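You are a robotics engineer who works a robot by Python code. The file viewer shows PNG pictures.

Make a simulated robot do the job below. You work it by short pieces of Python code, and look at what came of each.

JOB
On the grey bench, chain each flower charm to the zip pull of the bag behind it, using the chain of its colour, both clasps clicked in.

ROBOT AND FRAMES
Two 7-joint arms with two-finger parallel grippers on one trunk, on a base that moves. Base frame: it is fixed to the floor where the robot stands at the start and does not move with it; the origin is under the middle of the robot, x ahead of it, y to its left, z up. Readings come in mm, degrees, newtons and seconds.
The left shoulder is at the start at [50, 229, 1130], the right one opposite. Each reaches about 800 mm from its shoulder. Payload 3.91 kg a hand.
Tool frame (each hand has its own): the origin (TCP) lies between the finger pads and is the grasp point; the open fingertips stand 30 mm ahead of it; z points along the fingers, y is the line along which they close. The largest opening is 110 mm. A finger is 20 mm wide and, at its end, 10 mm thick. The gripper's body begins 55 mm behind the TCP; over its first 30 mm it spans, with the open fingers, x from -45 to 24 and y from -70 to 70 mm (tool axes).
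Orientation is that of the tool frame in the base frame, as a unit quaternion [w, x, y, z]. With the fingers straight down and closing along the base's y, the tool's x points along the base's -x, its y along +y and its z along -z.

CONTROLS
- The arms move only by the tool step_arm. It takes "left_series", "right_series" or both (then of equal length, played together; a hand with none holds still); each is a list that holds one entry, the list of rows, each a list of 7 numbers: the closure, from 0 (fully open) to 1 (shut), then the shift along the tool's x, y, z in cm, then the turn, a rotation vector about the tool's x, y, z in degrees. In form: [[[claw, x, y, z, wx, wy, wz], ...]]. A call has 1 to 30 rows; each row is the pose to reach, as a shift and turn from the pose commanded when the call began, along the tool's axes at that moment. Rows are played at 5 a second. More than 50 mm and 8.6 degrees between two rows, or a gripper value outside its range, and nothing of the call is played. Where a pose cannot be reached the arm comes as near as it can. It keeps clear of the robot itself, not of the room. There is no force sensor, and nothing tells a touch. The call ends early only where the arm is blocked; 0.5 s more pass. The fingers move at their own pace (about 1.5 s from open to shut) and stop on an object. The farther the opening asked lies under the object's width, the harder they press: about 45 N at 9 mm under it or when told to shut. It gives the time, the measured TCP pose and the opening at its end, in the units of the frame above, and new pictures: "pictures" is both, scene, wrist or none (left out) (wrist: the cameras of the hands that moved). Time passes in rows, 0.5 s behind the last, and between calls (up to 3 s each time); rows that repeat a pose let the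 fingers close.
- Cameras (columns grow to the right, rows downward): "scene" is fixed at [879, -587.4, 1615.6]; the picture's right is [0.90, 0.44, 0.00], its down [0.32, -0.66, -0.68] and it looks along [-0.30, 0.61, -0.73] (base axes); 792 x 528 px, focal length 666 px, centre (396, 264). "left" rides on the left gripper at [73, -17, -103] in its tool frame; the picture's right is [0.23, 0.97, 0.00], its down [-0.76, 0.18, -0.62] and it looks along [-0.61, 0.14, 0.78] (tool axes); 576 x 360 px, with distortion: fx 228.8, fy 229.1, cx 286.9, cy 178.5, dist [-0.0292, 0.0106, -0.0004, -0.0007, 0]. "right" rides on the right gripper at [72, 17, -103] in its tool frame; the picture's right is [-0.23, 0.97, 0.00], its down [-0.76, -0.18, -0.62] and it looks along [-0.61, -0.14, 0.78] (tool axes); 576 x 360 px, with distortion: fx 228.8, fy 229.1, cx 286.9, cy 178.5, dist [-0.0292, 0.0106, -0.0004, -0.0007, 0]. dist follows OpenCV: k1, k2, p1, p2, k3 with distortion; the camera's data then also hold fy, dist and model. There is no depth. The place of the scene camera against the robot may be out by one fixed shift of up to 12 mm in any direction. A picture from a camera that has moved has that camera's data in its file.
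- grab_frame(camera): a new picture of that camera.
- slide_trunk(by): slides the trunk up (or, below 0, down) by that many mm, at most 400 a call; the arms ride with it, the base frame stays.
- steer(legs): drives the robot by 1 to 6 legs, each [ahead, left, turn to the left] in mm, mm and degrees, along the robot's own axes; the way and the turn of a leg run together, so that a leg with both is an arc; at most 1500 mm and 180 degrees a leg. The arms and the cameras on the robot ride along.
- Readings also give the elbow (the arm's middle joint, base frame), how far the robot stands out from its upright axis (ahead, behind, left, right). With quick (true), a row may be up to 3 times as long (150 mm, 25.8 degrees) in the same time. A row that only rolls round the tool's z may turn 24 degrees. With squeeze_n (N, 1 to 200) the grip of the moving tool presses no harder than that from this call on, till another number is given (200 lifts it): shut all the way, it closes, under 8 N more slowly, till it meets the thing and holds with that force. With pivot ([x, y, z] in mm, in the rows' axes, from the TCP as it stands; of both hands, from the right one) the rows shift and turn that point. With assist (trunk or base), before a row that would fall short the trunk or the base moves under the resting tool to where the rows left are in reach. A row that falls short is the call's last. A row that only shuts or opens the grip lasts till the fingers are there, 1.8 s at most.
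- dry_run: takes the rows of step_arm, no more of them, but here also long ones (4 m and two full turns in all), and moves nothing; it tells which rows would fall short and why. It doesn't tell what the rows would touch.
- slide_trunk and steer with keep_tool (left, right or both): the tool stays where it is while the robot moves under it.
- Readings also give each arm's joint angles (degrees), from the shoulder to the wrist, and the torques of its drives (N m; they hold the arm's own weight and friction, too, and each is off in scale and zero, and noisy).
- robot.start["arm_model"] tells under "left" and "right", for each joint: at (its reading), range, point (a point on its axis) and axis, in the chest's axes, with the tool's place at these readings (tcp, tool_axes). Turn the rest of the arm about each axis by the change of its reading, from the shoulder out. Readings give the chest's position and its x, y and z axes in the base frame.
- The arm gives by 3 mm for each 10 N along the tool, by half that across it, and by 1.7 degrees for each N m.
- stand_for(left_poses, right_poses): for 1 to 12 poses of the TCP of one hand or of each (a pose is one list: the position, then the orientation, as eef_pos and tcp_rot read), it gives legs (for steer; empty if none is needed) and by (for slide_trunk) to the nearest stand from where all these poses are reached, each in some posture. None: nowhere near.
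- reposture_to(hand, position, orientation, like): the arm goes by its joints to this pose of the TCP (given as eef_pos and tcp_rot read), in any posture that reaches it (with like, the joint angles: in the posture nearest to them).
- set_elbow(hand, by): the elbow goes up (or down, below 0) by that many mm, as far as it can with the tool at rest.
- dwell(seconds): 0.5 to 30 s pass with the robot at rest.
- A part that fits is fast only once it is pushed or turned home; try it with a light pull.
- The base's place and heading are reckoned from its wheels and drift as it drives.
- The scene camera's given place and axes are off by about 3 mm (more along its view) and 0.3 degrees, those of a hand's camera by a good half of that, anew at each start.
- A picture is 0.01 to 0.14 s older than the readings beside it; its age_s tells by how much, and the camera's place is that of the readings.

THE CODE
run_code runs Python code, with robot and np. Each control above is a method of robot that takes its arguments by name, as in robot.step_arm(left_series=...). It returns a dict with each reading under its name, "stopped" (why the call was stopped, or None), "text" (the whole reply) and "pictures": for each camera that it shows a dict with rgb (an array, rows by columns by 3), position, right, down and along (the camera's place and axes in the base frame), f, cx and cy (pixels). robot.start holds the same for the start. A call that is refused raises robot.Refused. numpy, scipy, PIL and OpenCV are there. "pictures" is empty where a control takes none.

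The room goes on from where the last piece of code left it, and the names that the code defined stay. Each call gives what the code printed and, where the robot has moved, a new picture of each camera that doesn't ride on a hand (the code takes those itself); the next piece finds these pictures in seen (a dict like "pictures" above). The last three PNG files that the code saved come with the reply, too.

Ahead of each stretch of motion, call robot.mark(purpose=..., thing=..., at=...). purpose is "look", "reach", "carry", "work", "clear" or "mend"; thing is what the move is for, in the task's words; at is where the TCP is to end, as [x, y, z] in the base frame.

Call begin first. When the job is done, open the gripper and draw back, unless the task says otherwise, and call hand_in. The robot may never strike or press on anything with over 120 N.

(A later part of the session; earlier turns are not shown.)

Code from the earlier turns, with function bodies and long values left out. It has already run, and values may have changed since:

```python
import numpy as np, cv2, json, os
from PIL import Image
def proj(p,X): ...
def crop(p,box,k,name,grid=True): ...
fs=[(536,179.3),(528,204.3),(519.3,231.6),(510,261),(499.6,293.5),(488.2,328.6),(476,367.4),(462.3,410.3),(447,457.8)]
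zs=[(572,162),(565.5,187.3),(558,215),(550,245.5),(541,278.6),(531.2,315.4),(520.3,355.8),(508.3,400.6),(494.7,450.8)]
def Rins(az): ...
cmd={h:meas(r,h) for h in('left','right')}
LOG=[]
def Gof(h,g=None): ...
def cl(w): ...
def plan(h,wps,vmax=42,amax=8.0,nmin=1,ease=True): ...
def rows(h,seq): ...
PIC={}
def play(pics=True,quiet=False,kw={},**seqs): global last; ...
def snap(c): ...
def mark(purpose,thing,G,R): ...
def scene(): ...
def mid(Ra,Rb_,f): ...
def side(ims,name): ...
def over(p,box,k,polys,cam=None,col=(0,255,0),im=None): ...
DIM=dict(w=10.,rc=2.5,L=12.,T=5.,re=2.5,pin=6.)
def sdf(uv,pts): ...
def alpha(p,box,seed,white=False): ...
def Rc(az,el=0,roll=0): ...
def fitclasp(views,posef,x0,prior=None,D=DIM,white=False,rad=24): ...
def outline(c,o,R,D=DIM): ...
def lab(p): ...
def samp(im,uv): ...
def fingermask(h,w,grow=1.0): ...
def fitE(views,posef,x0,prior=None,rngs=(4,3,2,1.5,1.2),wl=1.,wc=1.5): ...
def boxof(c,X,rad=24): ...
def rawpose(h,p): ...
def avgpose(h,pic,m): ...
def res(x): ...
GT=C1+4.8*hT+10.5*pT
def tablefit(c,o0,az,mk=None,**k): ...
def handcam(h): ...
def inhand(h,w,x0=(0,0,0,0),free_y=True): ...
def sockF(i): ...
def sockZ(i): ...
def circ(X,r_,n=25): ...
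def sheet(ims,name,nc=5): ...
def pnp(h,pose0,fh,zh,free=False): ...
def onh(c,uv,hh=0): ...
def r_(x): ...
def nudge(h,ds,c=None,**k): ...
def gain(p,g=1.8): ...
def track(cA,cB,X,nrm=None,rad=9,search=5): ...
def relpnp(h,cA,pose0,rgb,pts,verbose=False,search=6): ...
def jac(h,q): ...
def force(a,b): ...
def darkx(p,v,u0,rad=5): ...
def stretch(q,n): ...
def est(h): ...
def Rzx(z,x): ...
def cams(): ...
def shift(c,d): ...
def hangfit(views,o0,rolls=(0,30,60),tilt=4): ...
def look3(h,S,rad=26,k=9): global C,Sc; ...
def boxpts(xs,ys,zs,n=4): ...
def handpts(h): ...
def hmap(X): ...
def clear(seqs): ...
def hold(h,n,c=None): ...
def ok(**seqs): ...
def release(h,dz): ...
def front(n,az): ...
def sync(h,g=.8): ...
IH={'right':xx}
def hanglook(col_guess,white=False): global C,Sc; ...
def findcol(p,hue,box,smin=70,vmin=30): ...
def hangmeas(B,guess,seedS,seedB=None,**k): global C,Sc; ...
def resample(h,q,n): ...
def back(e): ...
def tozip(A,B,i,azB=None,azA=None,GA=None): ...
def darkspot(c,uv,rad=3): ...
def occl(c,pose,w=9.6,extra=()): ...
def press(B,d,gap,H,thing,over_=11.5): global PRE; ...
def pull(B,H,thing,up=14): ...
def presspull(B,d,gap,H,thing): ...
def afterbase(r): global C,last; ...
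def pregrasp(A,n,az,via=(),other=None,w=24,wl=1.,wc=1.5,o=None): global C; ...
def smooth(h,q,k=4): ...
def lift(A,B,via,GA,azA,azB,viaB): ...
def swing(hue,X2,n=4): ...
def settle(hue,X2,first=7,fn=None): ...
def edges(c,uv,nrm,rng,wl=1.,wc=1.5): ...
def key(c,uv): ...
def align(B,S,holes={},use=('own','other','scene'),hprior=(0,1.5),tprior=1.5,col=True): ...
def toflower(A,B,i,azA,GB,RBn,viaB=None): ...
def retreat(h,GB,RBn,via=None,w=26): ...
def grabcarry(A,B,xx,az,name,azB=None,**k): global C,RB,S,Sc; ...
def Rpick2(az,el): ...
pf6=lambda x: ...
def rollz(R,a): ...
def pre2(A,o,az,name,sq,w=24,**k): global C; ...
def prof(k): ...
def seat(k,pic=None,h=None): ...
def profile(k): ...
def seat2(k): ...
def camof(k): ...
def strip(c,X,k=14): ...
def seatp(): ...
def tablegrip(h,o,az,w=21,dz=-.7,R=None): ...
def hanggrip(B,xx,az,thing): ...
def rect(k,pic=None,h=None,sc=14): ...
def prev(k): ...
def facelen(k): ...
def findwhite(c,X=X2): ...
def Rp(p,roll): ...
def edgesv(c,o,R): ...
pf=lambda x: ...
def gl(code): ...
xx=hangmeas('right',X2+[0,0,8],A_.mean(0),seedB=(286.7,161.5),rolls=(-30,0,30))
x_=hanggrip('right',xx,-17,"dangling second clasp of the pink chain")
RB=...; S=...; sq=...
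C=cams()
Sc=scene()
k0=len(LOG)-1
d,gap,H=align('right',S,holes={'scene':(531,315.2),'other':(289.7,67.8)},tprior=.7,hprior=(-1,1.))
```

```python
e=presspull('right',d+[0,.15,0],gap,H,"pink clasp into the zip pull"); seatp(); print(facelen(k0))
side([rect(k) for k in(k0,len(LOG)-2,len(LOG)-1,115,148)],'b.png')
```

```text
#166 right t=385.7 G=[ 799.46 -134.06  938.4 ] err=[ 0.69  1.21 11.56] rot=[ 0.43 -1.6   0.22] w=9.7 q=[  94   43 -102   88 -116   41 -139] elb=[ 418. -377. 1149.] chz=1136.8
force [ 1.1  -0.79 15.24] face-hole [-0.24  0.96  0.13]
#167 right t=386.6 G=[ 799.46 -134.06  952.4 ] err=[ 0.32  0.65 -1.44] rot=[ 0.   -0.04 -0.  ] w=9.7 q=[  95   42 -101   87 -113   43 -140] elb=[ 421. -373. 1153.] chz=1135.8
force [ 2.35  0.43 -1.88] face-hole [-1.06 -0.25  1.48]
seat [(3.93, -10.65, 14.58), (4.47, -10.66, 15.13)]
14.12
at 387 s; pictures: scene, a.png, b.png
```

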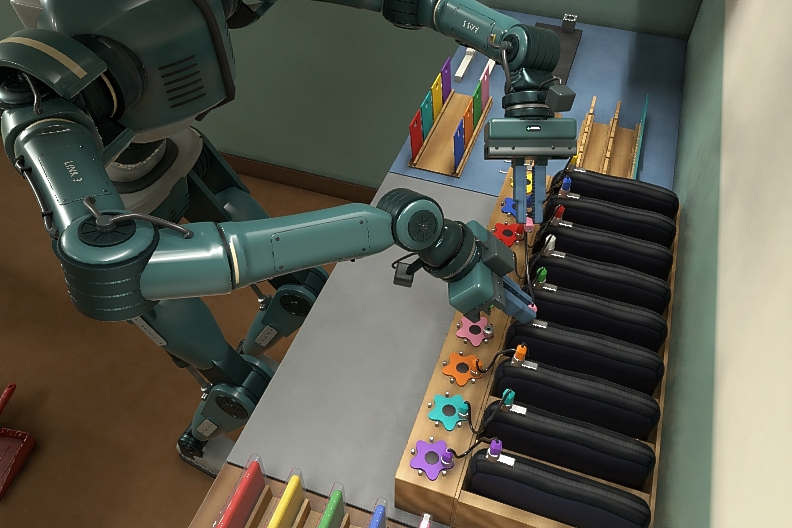

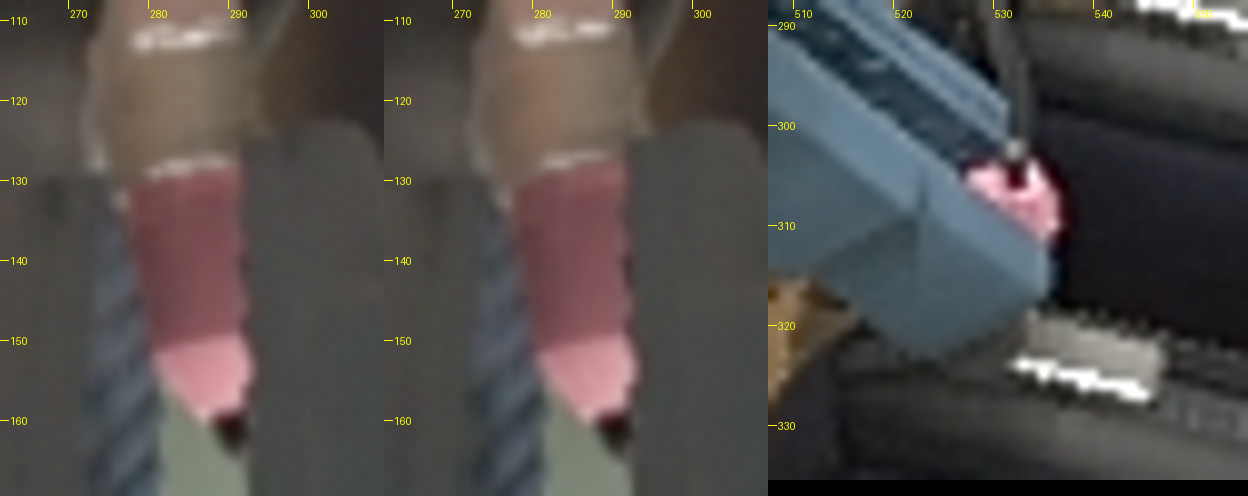

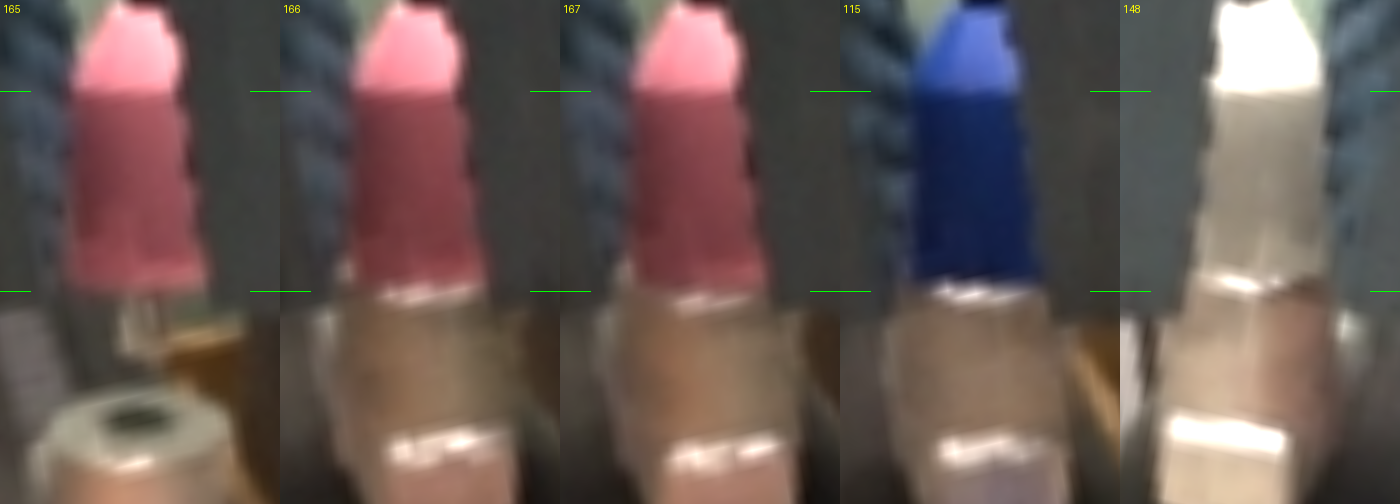

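```python
Sn=scene(); Ln=snap('left')
def flow(a,b,box):
    x0,y0,x1,y1=box; A=cv2.cvtColor(a['rgb'],cv2.COLOR_RGB2GRAY).astype(np.float32); B=cv2.cvtColor(b['rgb'],cv2.COLOR_RGB2GRAY).astype(np.float32)
    W=np.array([[1,0,x0],[0,1,y0]],np.float32); cc,W=cv2.findTransformECC(A[y0:y1,x0:x1],B,W,cv2.MOTION_TRANSLATION,(3,100,1e-5),None,1); return np.round(W[:,2]-[x0,y0],2),round(cc,3)
print('plate',flow(Sc,Sn,(536,318,552,331)),'bag far end',flow(Sc,Sn,(640,345,675,385)),'next bag plate',flow(Sc,Sn,(525,355,545,372)))
side([crop(gain(c,1.3),(515,295,565,340),10,None) for c in(Sc,Sn)],'a.png')
```

```text
plate (array([-1.62, -0.43]), 0.922) bag far end (array([-0.36, -0.85]), 0.959) next bag plate (array([-0.  , -0.01]), 1.0)
at 387 s; pictures: a.png
```

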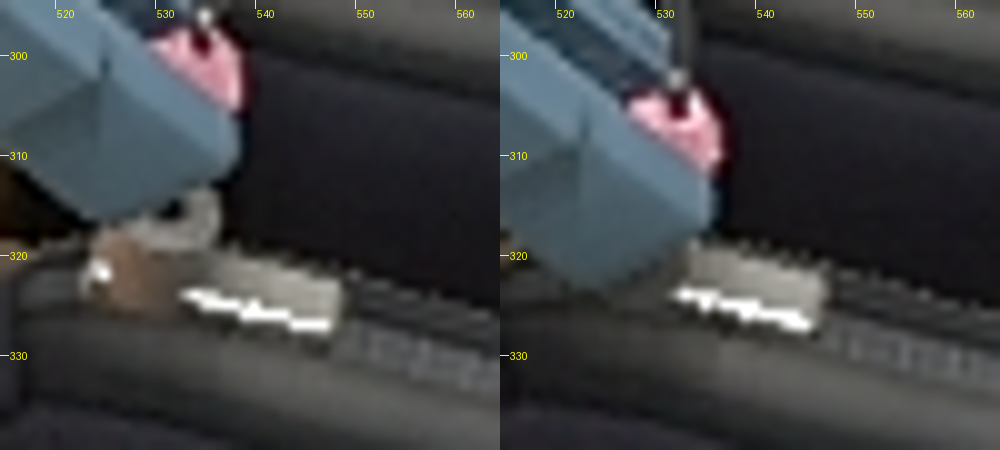

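```python
mark("work","light pull on pink clasp in the zip pull",H+[0,0,5],cmd['right'][1])
r=nudge('right',[[.4,0,2],[.6,0,3.5]]); print(force(k0,-1)[0],seat(len(LOG)-1)); Sn2=scene()
print('plate',flow(Sc,Sn2,(536,318,552,331)),'bag far end',flow(Sc,Sn2,(640,345,675,385)))
side([rect(k) for k in(166,167,len(LOG)-1)],'a.png')
```

```text
#168 right t=387.5 G=[ 800.06 -134.06  955.9 ] err=[-0.46 -0.03 -1.74] rot=[ 0.   -0.04 -0.  ] w=9.7 q=[  95   42 -101   87 -112   44 -141] elb=[ 423. -375. 1155.] chz=1136.0
[ 0.17 -0.19 -0.45] (np.float64(4.31), np.float64(-10.67), np.float64(14.98))
plate (array([-0.72, -2.02]), 0.965) bag far end (array([-0.02, -1.83]), 0.977)
at 388 s; pictures: scene, a.png
```

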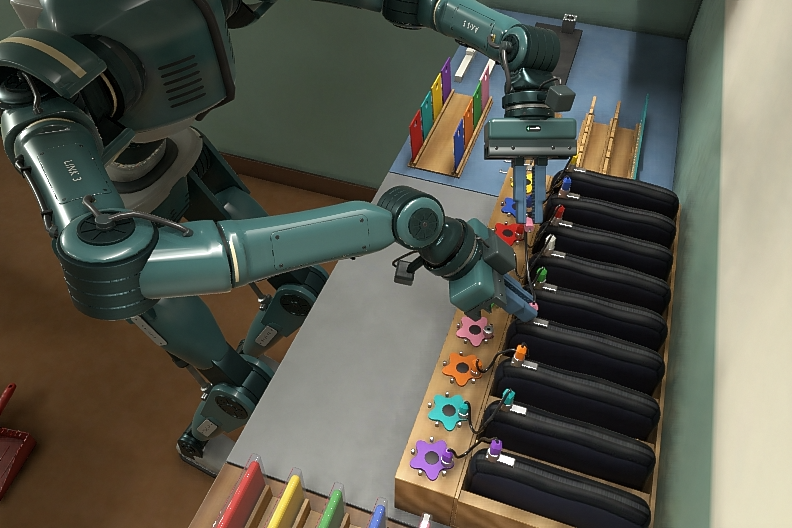

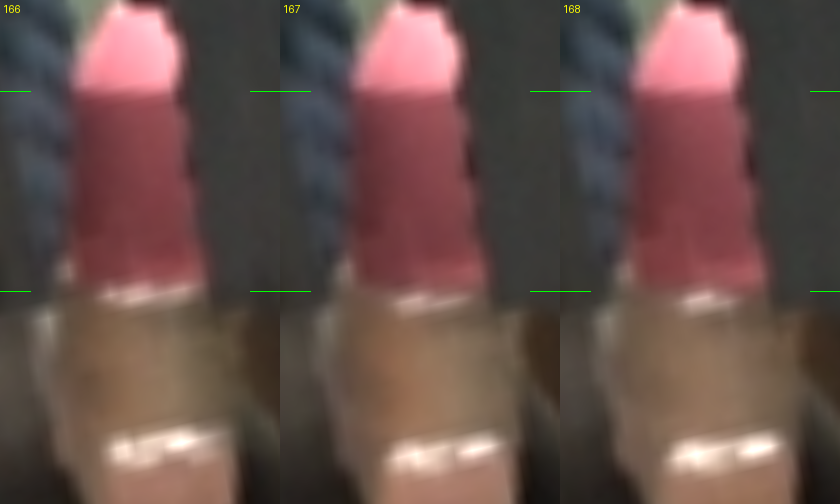

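```python
mark("clear","pink clasp on the zip pull",H+[0,0,2],cmd['right'][1]); release('right',-5.5); PIC['right']=snap('right'); LOG[-1]['pic']=PIC['right']; print(seat(len(LOG)-1)); krel=len(LOG)-1
sq,S,RA=toflower('left','right',5,5,[690,-275,990],Rins(15))
print(ok(**sq)); rect(krel).save('a.png')
```

```text
(np.float64(3.42), np.float64(-11.82), np.float64(15.25))
span 119.80255715705536
{'left': 21, 'right': 8} left hand would fall short: row 16, 17, 18, 19, 20, 21 (row 16: joint 2 at its end (1 is at the shoulder); short by 8.0 mm and 6.0 degrees; no clear posture reaches the last pose from here; it does with the base 100.0 mm ahead and 0.0 to the left; it does with the tool turned by [-10.0, -2.0, -11.0] degrees about the base axes; with assist the robot looks for a place from which the rows are in reach) {'left': (23, 19), 'right': (51, 0), 'hands': (43, 14)}
False
at 388 s; pictures: scene, a.png
```

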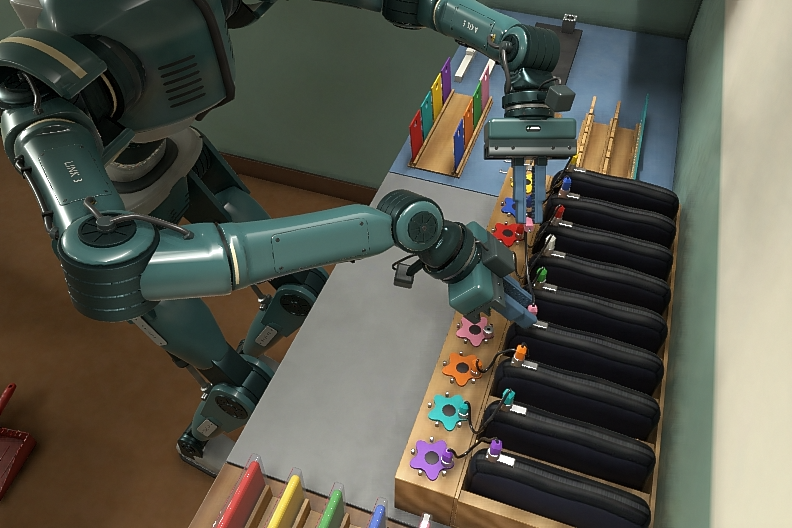

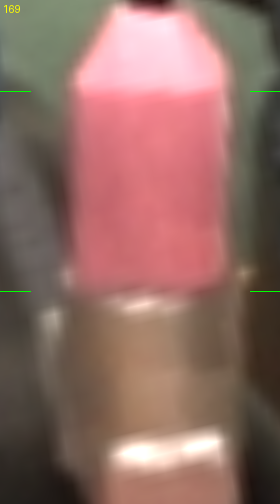

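```python
for azA in(-12,-20,-28):
    sq,S,RA=toflower('left','right',5,azA,[690,-275,990],Rins(15)); print(azA,ok(**sq))
```

```text
span 119.93704816631018
{'left': 23, 'right': 8} every row is in reach {'left': (15, 22), 'right': (51, 0), 'hands': (61, 0)}
-12 True
span 120.01837991095701
{'left': 23, 'right': 8} every row is in reach {'left': (15, 22), 'right': (51, 0), 'hands': (61, 0)}
-20 True
span 120.06742402178342
{'left': 24, 'right': 8} every row is in reach {'left': (15, 23), 'right': (51, 0), 'hands': (62, 0)}
-28 True
at 388 s; pictures: scene
```

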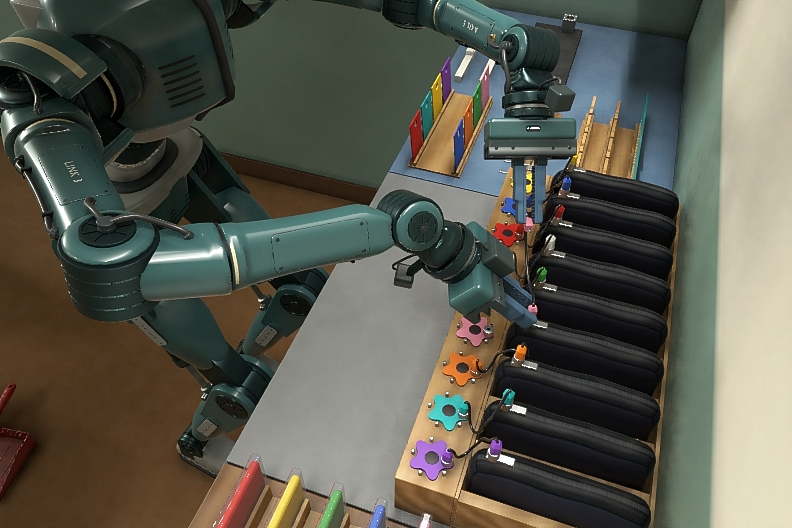

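```python
def Rth(az,lean=20):
    a=np.radians(az); l=np.radians(lean); return Rzx([np.sin(l)*np.cos(a),np.sin(l)*np.sin(a),-np.cos(l)],[-np.cos(a),-np.sin(a),0])
sq,S,RA=toflower('left','right',5,-22,[690,-275,990],Rins(15))
G=Gof('right');R=cmd['right'][1]
for lean in(12,16,20,25):
    RT=Rth(-5,lean); GB=sockZ(8)+[-3,0,46]
    sq['right']=plan('right',[(G-R[:,2]*20+[0,0,1],R,cl(21)),(np.array([768,-185,1000.]),mid(R,RT,.3),cl(16)),(np.array([785,-290,1012.]),mid(R,RT,.9),cl(4)),(GB,RT,1)],vmax=30)
    print(lean,ok(**sq))
    print(' press:',robot.dry_run(right_series=[rows('right',sq['right']+[(sq['right'][-1][0]+[0,0,-42],RT,1)])])['text'][:200])
```

```text
span 120.09694712689631
{'left': 23, 'right': 10} every row is in reach {'left': (15, 22), 'right': (49, 9), 'hands': (61, 0)}
12 True
 press: every row is in reach
{'left': 23, 'right': 10} every row is in reach {'left': (15, 22), 'right': (49, 0), 'hands': (61, 0)}
16 True
 press: every row is in reach
{'left': 23, 'right': 9} every row is in reach {'left': (15, 22), 'right': (50, 8), 'hands': (62, 0)}
20 True
 press: every row is in reach
{'left': 23, 'right': 9} every row is in reach {'left': (15, 22), 'right': (50, 8), 'hands': (61, 0)}
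25 True
 press: every row is in reach
at 388 s; pictures: scene
```

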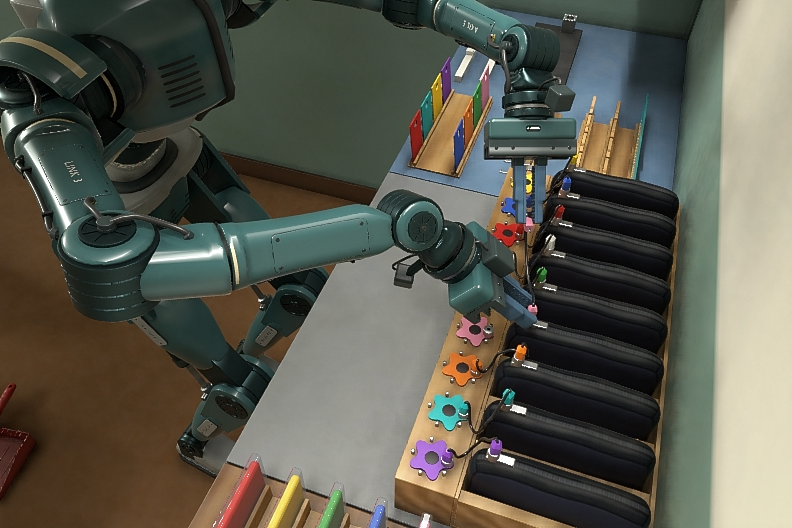

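```python
def smean(n=8):
    cs=[scene() for _ in range(n)]; c=dict(cs[0]); c['rgb']=np.clip(np.mean([x['rgb'] for x in cs],0)+.5,0,255).astype(np.uint8); return c
SB0=smean()
RT=Rth(-5,12); GB=sockZ(8)+[-3,0,46]
sq['right']=plan('right',[(G-R[:,2]*20+[0,0,1],R,cl(21)),(np.array([768,-185,1000.]),mid(R,RT,.3),cl(16)),(np.array([785,-290,1012.]),mid(R,RT,.9),cl(4)),(GB,RT,1)],vmax=30)
if ok(**sq):
    mark("carry","pink clasp to the pink flower",S,RA); play(**sq); C=cams(); Sc=scene(); k0=[k for k in range(len(LOG)) if LOG[k]['h']=='left'][-1]
    d,gap,H=align('left',S,use=('own','scene'),holes={'scene':fs[5]},hprior=(.3,1),tprior=.5)
    crop(gain(C['right'],1.3),(200,40,380,190),5,'b.png')
```

```text
{'left': 23, 'right': 10} every row is in reach {'left': (15, 22), 'right': (49, 9), 'hands': (61, 0)}
#170 left t=393.4 G=[ 750.31 -133.48  912.3 ] err=[-0.67 -0.14  0.76] rot=[-0.12  0.08  0.26] w=9.6 q=[  92  -13 -108   58 -121   50 -112] elb=[ 481.  189. 1141.] chz=1135.5
#171 right t=393.4 G=[ 796.34 -330.42  993.7 ] err=[-0.03  0.72  0.04] rot=[-0.05  0.19 -0.04] w=0.0 q=[ 101   31 -100   35  -83   83 -172] elb=[ 455. -324. 1181.] chz=1135.5
holes {'own': array([290.12, 117.13]), 'scene': array([488.2, 328.6])} H-S [0.05 0.38 0.12]
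fit p,y,h,tilt [-0.65  0.62  2.57 -0.05  0.1 ] sd [0.33 0.18 1.14 0.5 ] ball-hole [-2.77 -0.26  7.54] face gap 12.7
at 393 s; pictures: scene, a.png, b.png
```

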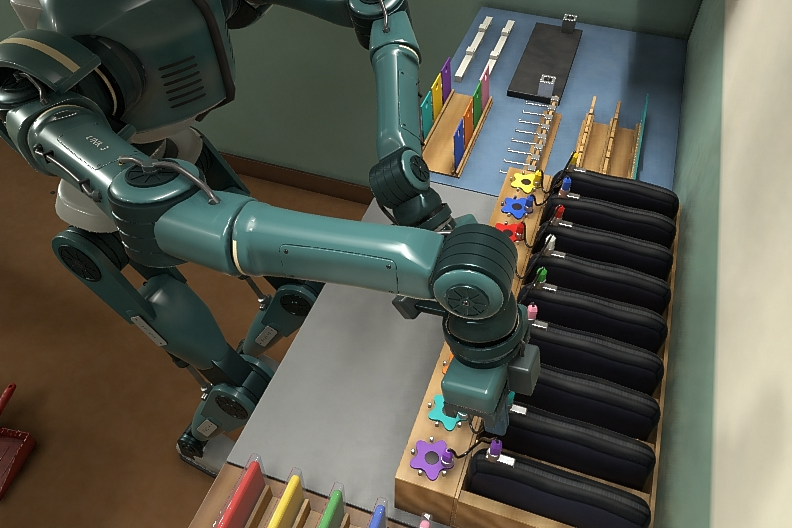

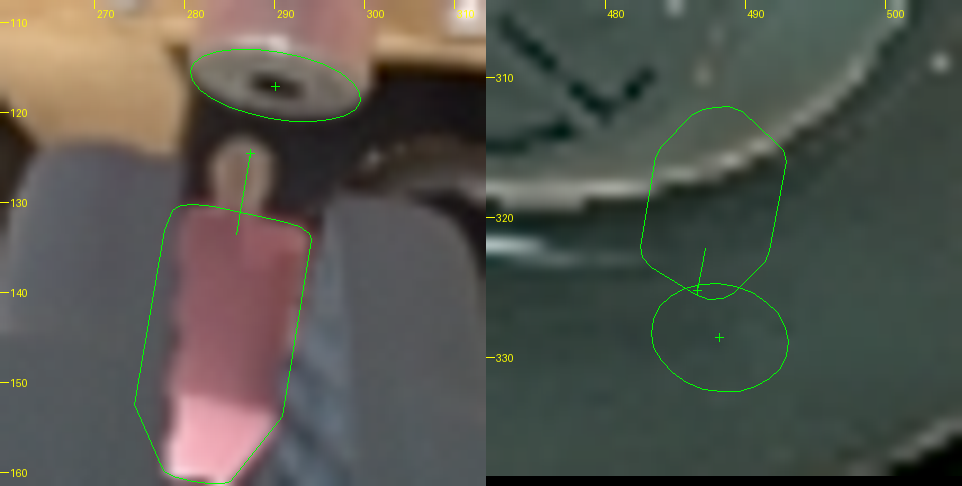

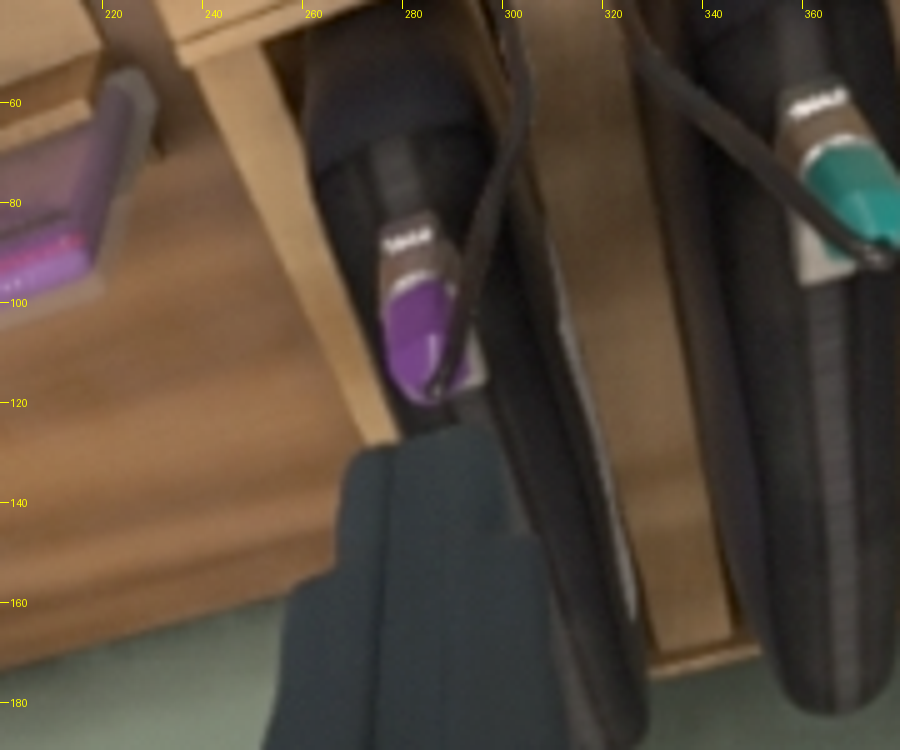

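```python
cO=C['right']; print(proj(cO,S),proj(cO,S+[0,0,20]))
Image.fromarray(gain(cO,1.4)['rgb']).resize((1152,720)).save('a.png')
print([ (j['at'],j['range']) for j in robot.start['arm_model']['right']['joints']] if 'joints' in robot.start['arm_model']['right'] else robot.start['arm_model']['right'])
```

```text
[ 567.   -114.77] [ 601.53 -120.38]
{'at': [107.38, 33.37, -70.24, 100.21, -68.58, 115.16, -105.69], 'range': [[-66.0, 170.0], [-23.0, 147.0], [-147.0, 147.0], [2.0, 144.0], [-164.0, 164.0], [-115.0, 115.0], [-172.0, 172.0]], 'point': [[50.0, -164.6, 0.0], [50.0, -229.0, 0.0], [124.1, -280.1, 23.2], [304.9, -383.8, 86.9], [345.6, -308.2, 134.3], [395.7, -130.5, 221.1], [395.6, -130.5, 166.1]], 'axis': [[0.0, -1.0, 0.0], [0.2988, 0.0, -0.9543], [0.797, -0.55, 0.2495], [-0.4586, -0.2824, 0.8426], [0.2455, 0.871, 0.4255], [-0.9626, 0.2711, 0.0004], [-0.0003, 0.0004, -1.0]], 'slides': [False, False, False, False, False, False, False], 'tcp': [395.6, -130.4, 31.1], 'tool_axes': [[-1.0, 0.0007, 0.0003], [0.0007, 1.0, 0.0004], [-0.0003, 0.0004, -1.0]]}
at 393 s; pictures: a.png
```

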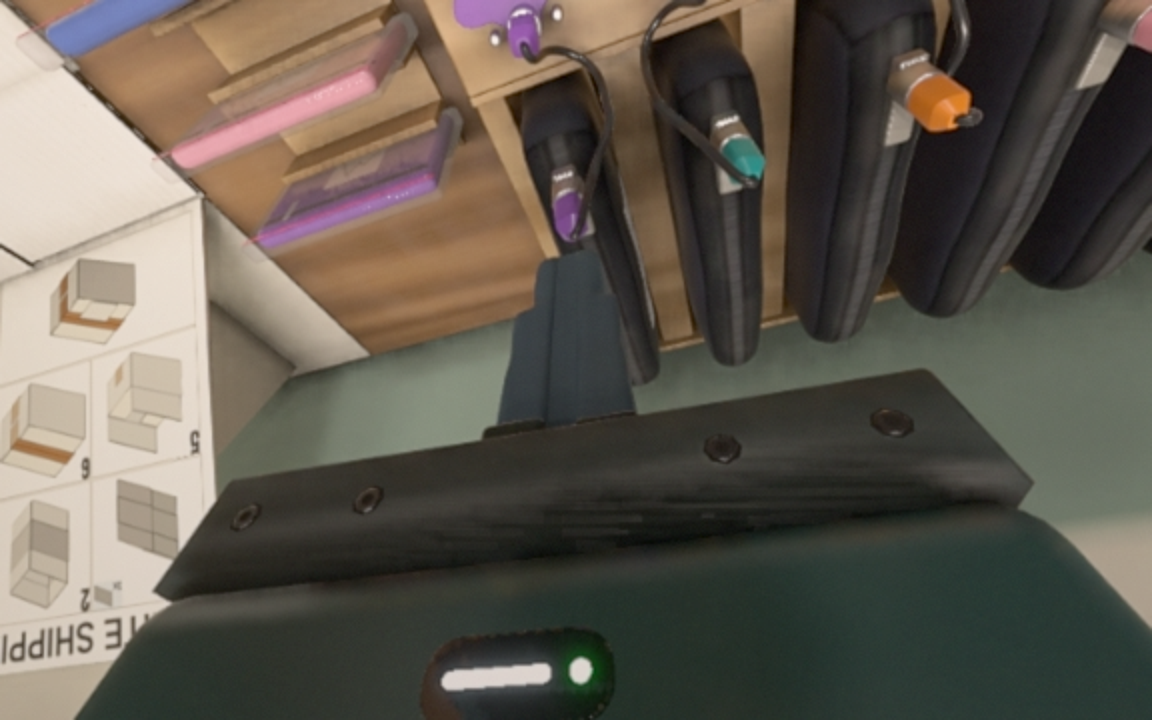

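```python
def stand(views,S_):
    pf=lambda x:(np.array(x[:3]),Rp([0,0,-1],x[3]),DIM)
    return pf
SB1=smean(); RB0=C['right']
for nm,i in(('purple',8),('teal',7)):
    T=sockZ(i)+[0,0,18.1]; print(nm,T,proj(cO,T),proj(SB0,T))
side([over(gain(cO,1.4),boxof(cO,sockZ(8)+[0,0,8],26),9,outline(cO,sockZ(8),Rp([0,0,-1],20))),over(gain(SB1,1.4),boxof(SB1,sockZ(8)+[0,0,8],16),14,outline(SB1,sockZ(8),Rp([0,0,-1],20))),
      over(gain(cO,1.4),boxof(cO,sockZ(7)+[0,0,8],26),9,outline(cO,sockZ(7),Rp([0,0,-1],-20))),over(gain(SB0,1.4),boxof(SB0,sockZ(7)+[0,0,8],16),14,outline(SB0,sockZ(7),Rp([0,0,-1],-20)))],'a.png')
crop(gain(SB0,1.4),(420,370,540,480),8,'b.png')
```

```text
purple [ 799.34 -330.42  965.8 ] [285.08 114.12] [496.62 442.72]
teal [ 799.53 -264.84  965.8 ] [373.86  87.6 ] [510.25 391.97]
at 393 s; pictures: a.png, b.png
```

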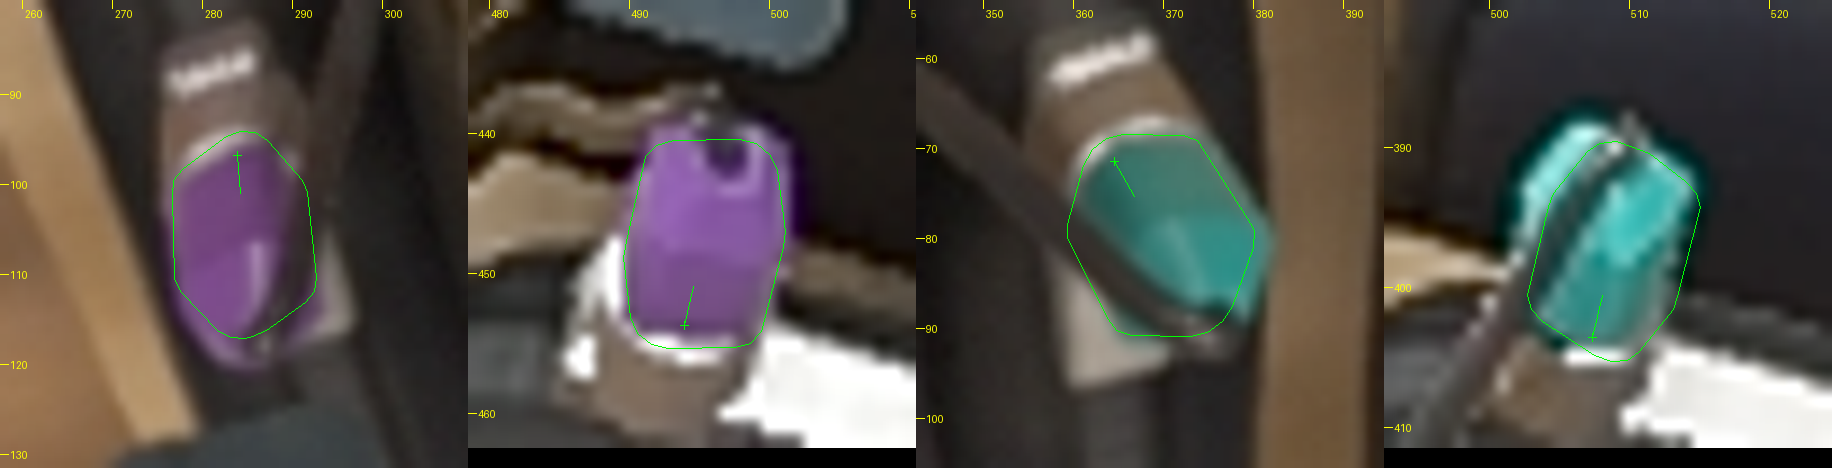

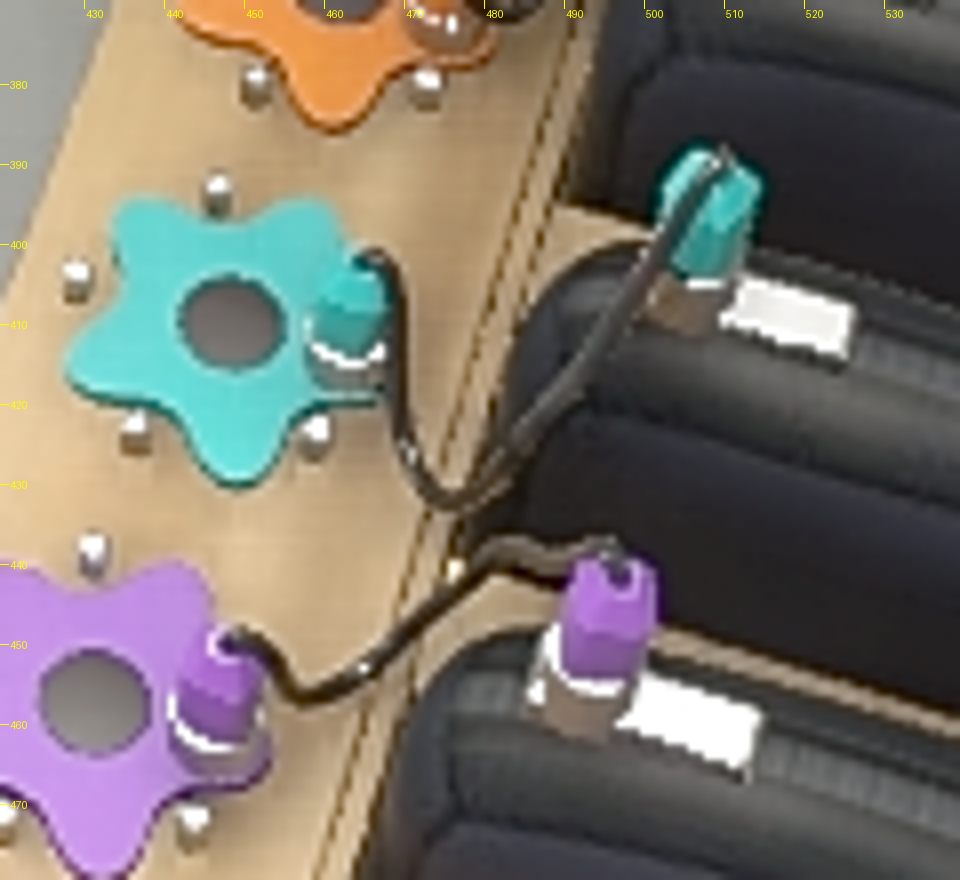

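```python
def thumb(h,top,R,thing,over_=12,via=()):
    global KT
    KT=[k for k in range(len(LOG)) if LOG[k]['h']==h][-1]
    Gc=np.array(top,float)+[0,0,3.5]+4*R[:,2]
    q=plan(h,list(via)+[(Gc+[0,0,4],R,1)],vmax=16 if not via else 24)
    q+=[(Gc+[0,0,z]-R@GT,R,1) for z in(0,-4,-8,-over_+1,-over_)]
    d_=robot.dry_run(**{h+'_series':[rows(h,q)]})['text']; c_=clear({h:q}); print(d_[:300],c_)
    if 'every row' not in d_ or c_['hands'][0]<18: return False
    mark("work","press "+thing+" home",Gc,R); play(**{h:q}); print('force',force(KT,-1)[0],'tip z',(est(h)[0]+30*est(h)[1][:,2])[2]); return True
RT=Rth(-12,12)
thumb('right',[800.3,-330.4,966.8],RT,"purple clasp in the zip pull")
Sx=smean(4); side([crop(gain(PIC['right'],1.5),(250,85,320,160),8,None),crop(gain(SB1,1.3),(480,425,520,470),13,None),crop(gain(Sx,1.3),(480,425,520,470),13,None)],'a.png')
```

```text
every row is in reach {'right': (6, 7), 'hands': (116, 7)}
#172 right t=395.3 G=[ 801.11 -330.57  954.39] err=[-1.3   0.89  8.16] rot=[-0.08 -0.29  0.05] w=0.0 q=[  98   31 -101   35  -84   80 -164] elb=[ 451. -323. 1172.] chz=1135.8
force [-1.98  0.46 11.69] tip z 967.3234537381749
at 395 s; pictures: scene, a.png
```

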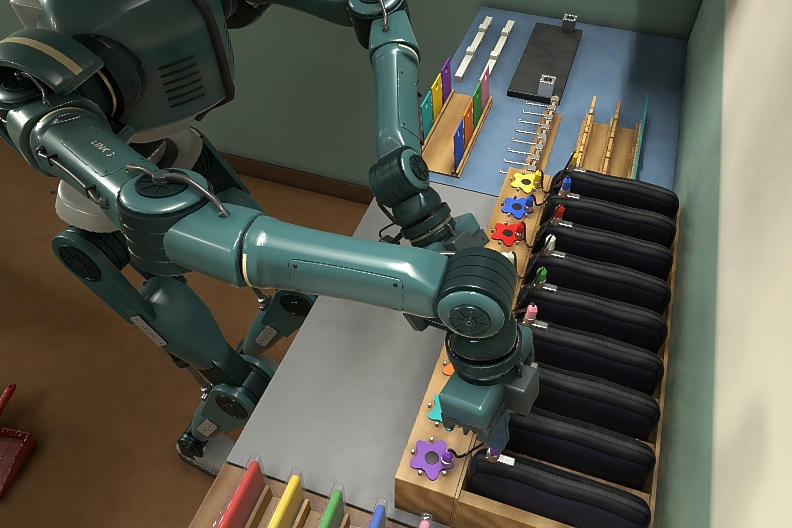

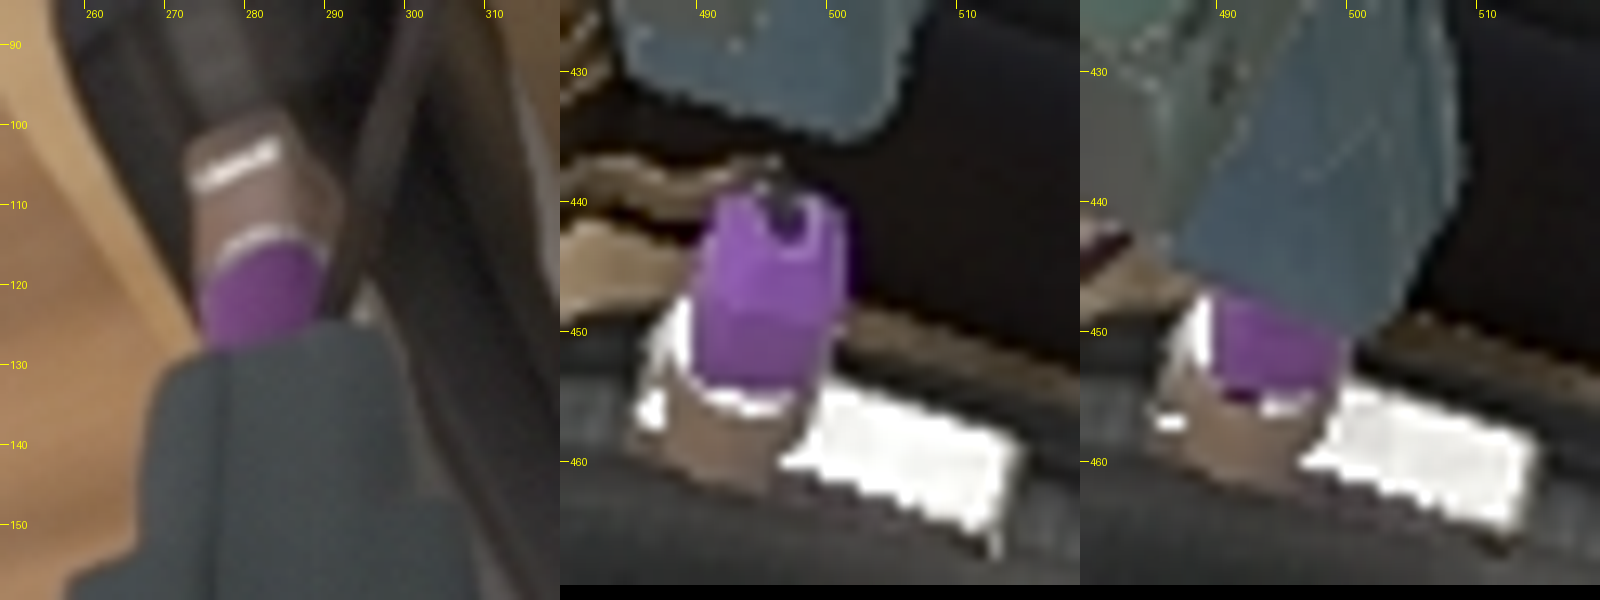

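```python
r=nudge('right',[[0,0,-3],[0,0,-5.5]]); print(force(KT,-1)[0],(est('right')[0]+30*est('right')[1][:,2])[2])
G=Gof('right'); Tt=np.array([799.3,-263.8,966.8]); Gh=Tt+[0,0,20]+4*RT[:,2]
q=plan('right',[(G+[0,0,24],RT,1),(np.array([800,-305,992.]),RT,1),(Gh,RT,1)],vmax=20)
print(clear({'right':q})); mark("reach","teal clasp in the zip pull",Gh,RT); play(right=q); C=cams(); SB2=smean()
print('clasp',flow(SB0,SB2,(489,443,503,452)),'plate',flow(SB0,SB2,(500,452,517,468)))
side([crop(gain(c,1.3),(480,430,520,470),13,None) for c in(SB0,SB2)]+[over(gain(C['right'],1.4),boxof(C['right'],sockZ(7)+[0,0,8],26),9,outline(C['right'],sockZ(7),Rp([0,0,-1],-20)))],'a.png')
```

```text
#173 right t=396.2 G=[ 801.11 -330.57  948.89] err=[-0.09  0.04 12.26] rot=[-0.   -0.53  0.06] w=0.0 q=[  98   31 -101   35  -84   79 -164] elb=[ 453. -322. 1167.] chz=1134.9
[-3.55  0.05 18.59] 965.3769227014905
{'right': (10, 0), 'hands': (79, 6)}
#174 right t=397.9 G=[ 800.11 -263.97  982.89] err=[ 0.07  0.31 -0.14] rot=[-0.03  0.06  0.17] w=0.0 q=[ 100   27 -100   42  -85   82 -154] elb=[ 459. -310. 1181.] chz=1135.7
clasp (array([-0.04,  0.15]), 0.927) plate (array([0.42, 0.29]), 0.959)
at 398 s; pictures: scene, a.png
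```

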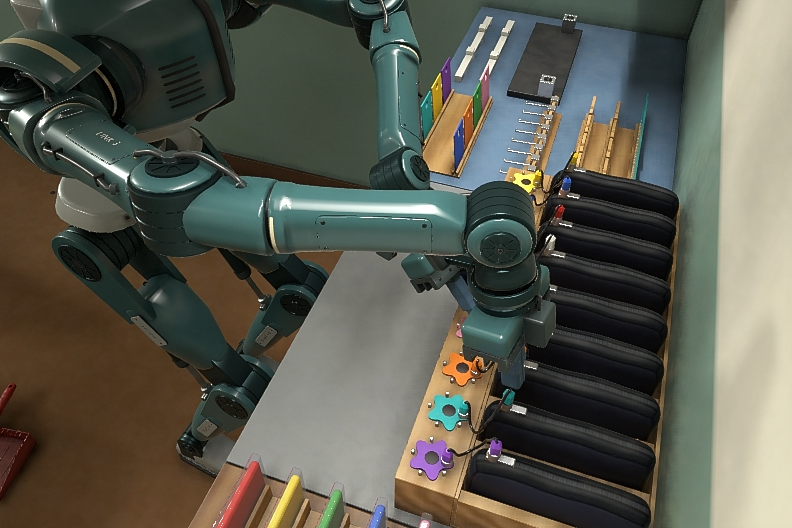

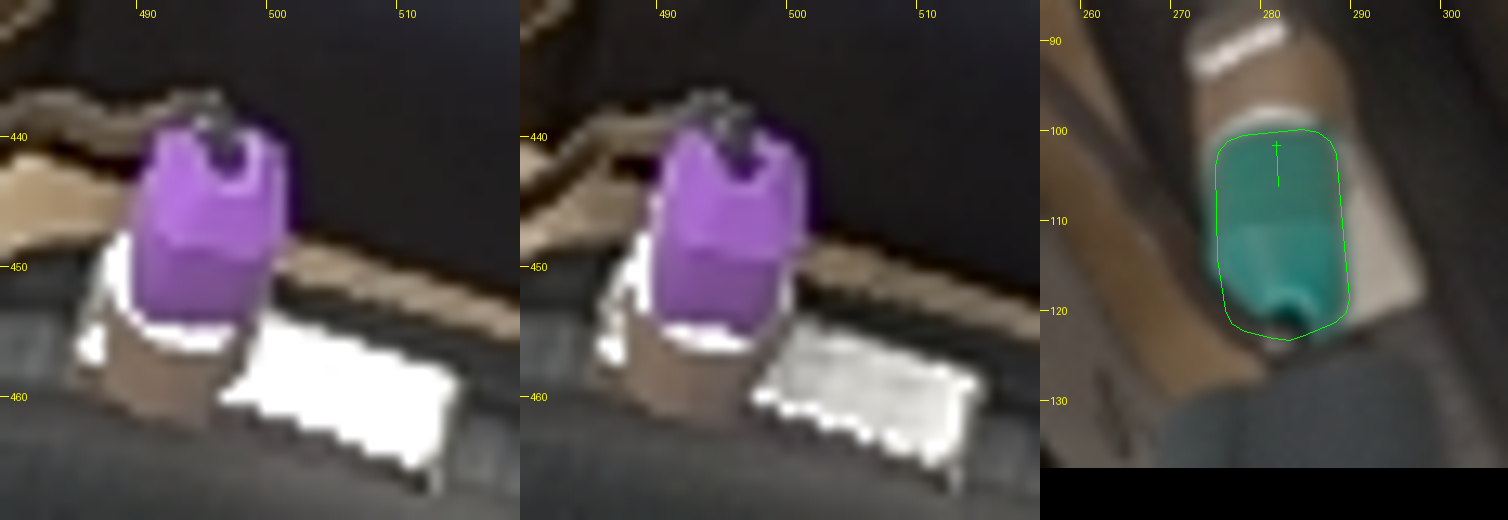

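```python
RB1=C['right']
if thumb('right',[799.3,-264.5,966.8],RT,"teal clasp in the zip pull",over_=17):
    G=Gof('right'); Tf=sockF(7)+[1,0,18.5]; Gh=Tf+[0,0,20]+4*RT[:,2]
    q=plan('right',[(G+[0,0,28],RT,1),(np.array([772,-264.5,978.]),RT,1),(Gh,RT,1)],vmax=20)
    c_=clear({'right':q}); print(c_,clear({'right':q+[(q[-1][0]-[0,0,20],RT,1)]}))
    if c_['hands'][0]>20:
        mark("reach","teal clasp in the flower",Gh,RT); play(right=q); C=cams(); SB3=smean()
        side([crop(gain(c,1.3),(492,380,532,420),13,None) for c in(SB0,SB3)]+[over(gain(C['right'],1.4),boxof(C['right'],sockF(7)+[0,0,8],26),9,outline(C['right'],sockF(7),Rp([0,0,-1],0)))],'a.png')
```

```text
every row is in reach {'right': (5, 5), 'hands': (59, 5)}
#175 right t=399.5 G=[ 800.11 -264.67  949.39] err=[ 1.6  -0.48 12.76] rot=[ 0.03 -1.    0.08] w=0.0 q=[  98   29 -100   44  -86   79 -153] elb=[ 459. -313. 1171.] chz=1135.4
force [ 1.11 -0.03 17.02] tip z 966.0827056425235
{'right': (16, 0), 'hands': (50, 6)} {'right': (15, 7), 'hands': (50, 7)}
#176 right t=401.8 G=[ 751.74 -264.81  933.39] err=[-0.65  1.63  0.06] rot=[-0.15  0.08  0.16] w=0.0 q=[ 100   40 -105   67  -87   76 -142] elb=[ 431. -365. 1174.] chz=1134.0
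at 402 s; pictures: scene, a.png
```

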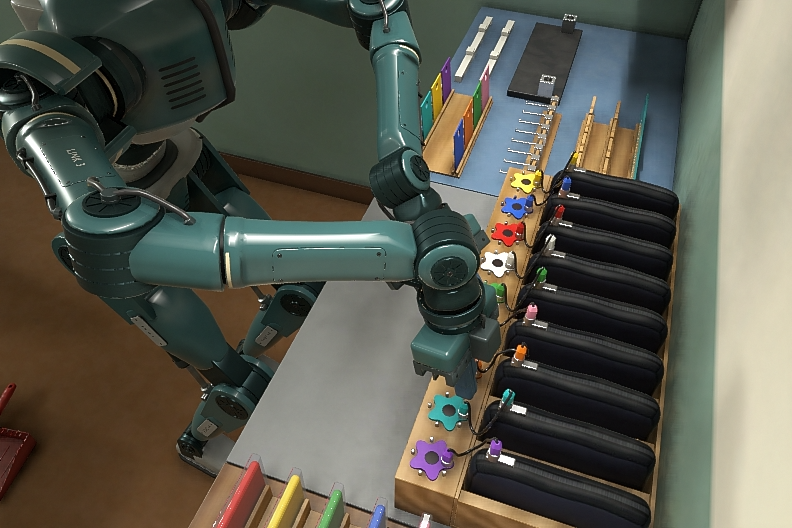

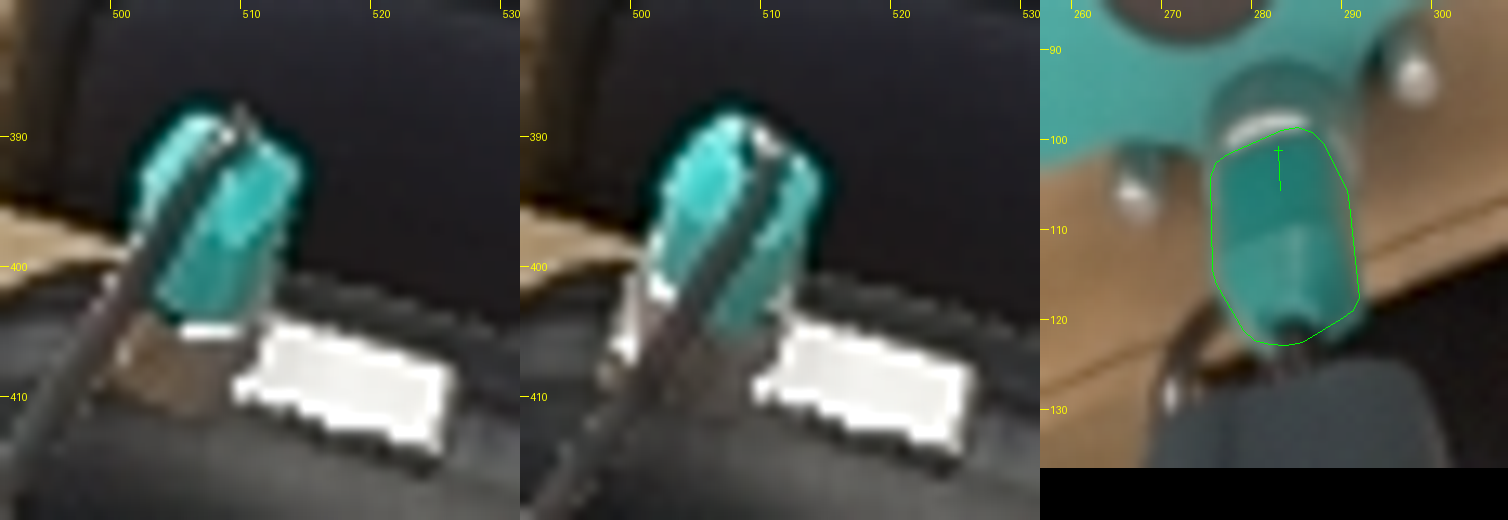

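```python
RB2=C['right']
if thumb('right',sockF(7)+[1,-.5,18.5],RT,"teal clasp in the flower",over_=16):
    G=Gof('right'); RR=Rth(0,35); GR=np.array([590,-300,1005.])
    q=plan('right',[(G+[-1,0,32],RT,1),(np.array([700,-275,975.]),mid(RT,RR,.3),.75),(GR,RR,cl(60))],vmax=32)
    c_=clear({'right':q}); d_=robot.dry_run(right_series=[rows('right',q)])['text']; print(c_,d_[:200])
    if c_['hands'][0]>20 and 'every row' in d_:
        mark("clear","teal clasp in the flower",GR,RR); play(right=q); PIC['left']=snap('left'); C=cams(); Sc=scene(); SB4=smean()
        print('clasp',flow(SB0,SB4,(457,402,467,412)),'flower',flow(SB0,SB4,(428,393,456,430)))
        side([crop(gain(c,1.3),(445,390,485,430),13,None) for c in(SB0,SB4)],'b.png')
        S=sockF(5); d,gap,H=align('left',S,use=('own','scene'),holes={'scene':fs[5]},hprior=(.3,1),tprior=.5)
```

```text
every row is in reach {'right': (2, 5), 'hands': (47, 5)}
#177 right t=403.1 G=[ 751.74 -265.31  900.89] err=[ 0.32  1.81 10.96] rot=[ 0.04 -0.89  0.19] w=0.0 q=[  98   40 -106   67  -88   73 -141] elb=[ 430. -366. 1164.] chz=1134.6
force [ 0.74 -0.93 15.35] tip z 916.1053906803094
{'right': (19, 0), 'hands': (50, 0)} every row is in reach
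#178 right t=406.4 G=[ 590. -300. 1005.] err=[-2.12 -0.15  1.15] rot=[-0.3  -0.07 -0.12] w=59.7 q=[ 114   84 -103  126 -106   71 -135] elb=[ 231. -484. 1150.] chz=1134.1
clasp (array([ 0.01, -0.15]), 0.93) flower (array([ 0.01, -0.03]), 0.984)
holes {'own': array([289.73, 117.  ]), 'scene': array([488.2, 328.6])} H-S [-0.01  0.19  0.11]
fit p,y,h,tilt [ 0.03  0.22  0.34 -0.25  0.05] sd [0.11 0.07 0.18 0.57] ball-hole [-0.47 -0.54  6.87] face gap 12.1
at 406 s; pictures: scene, b.png, a.png
```

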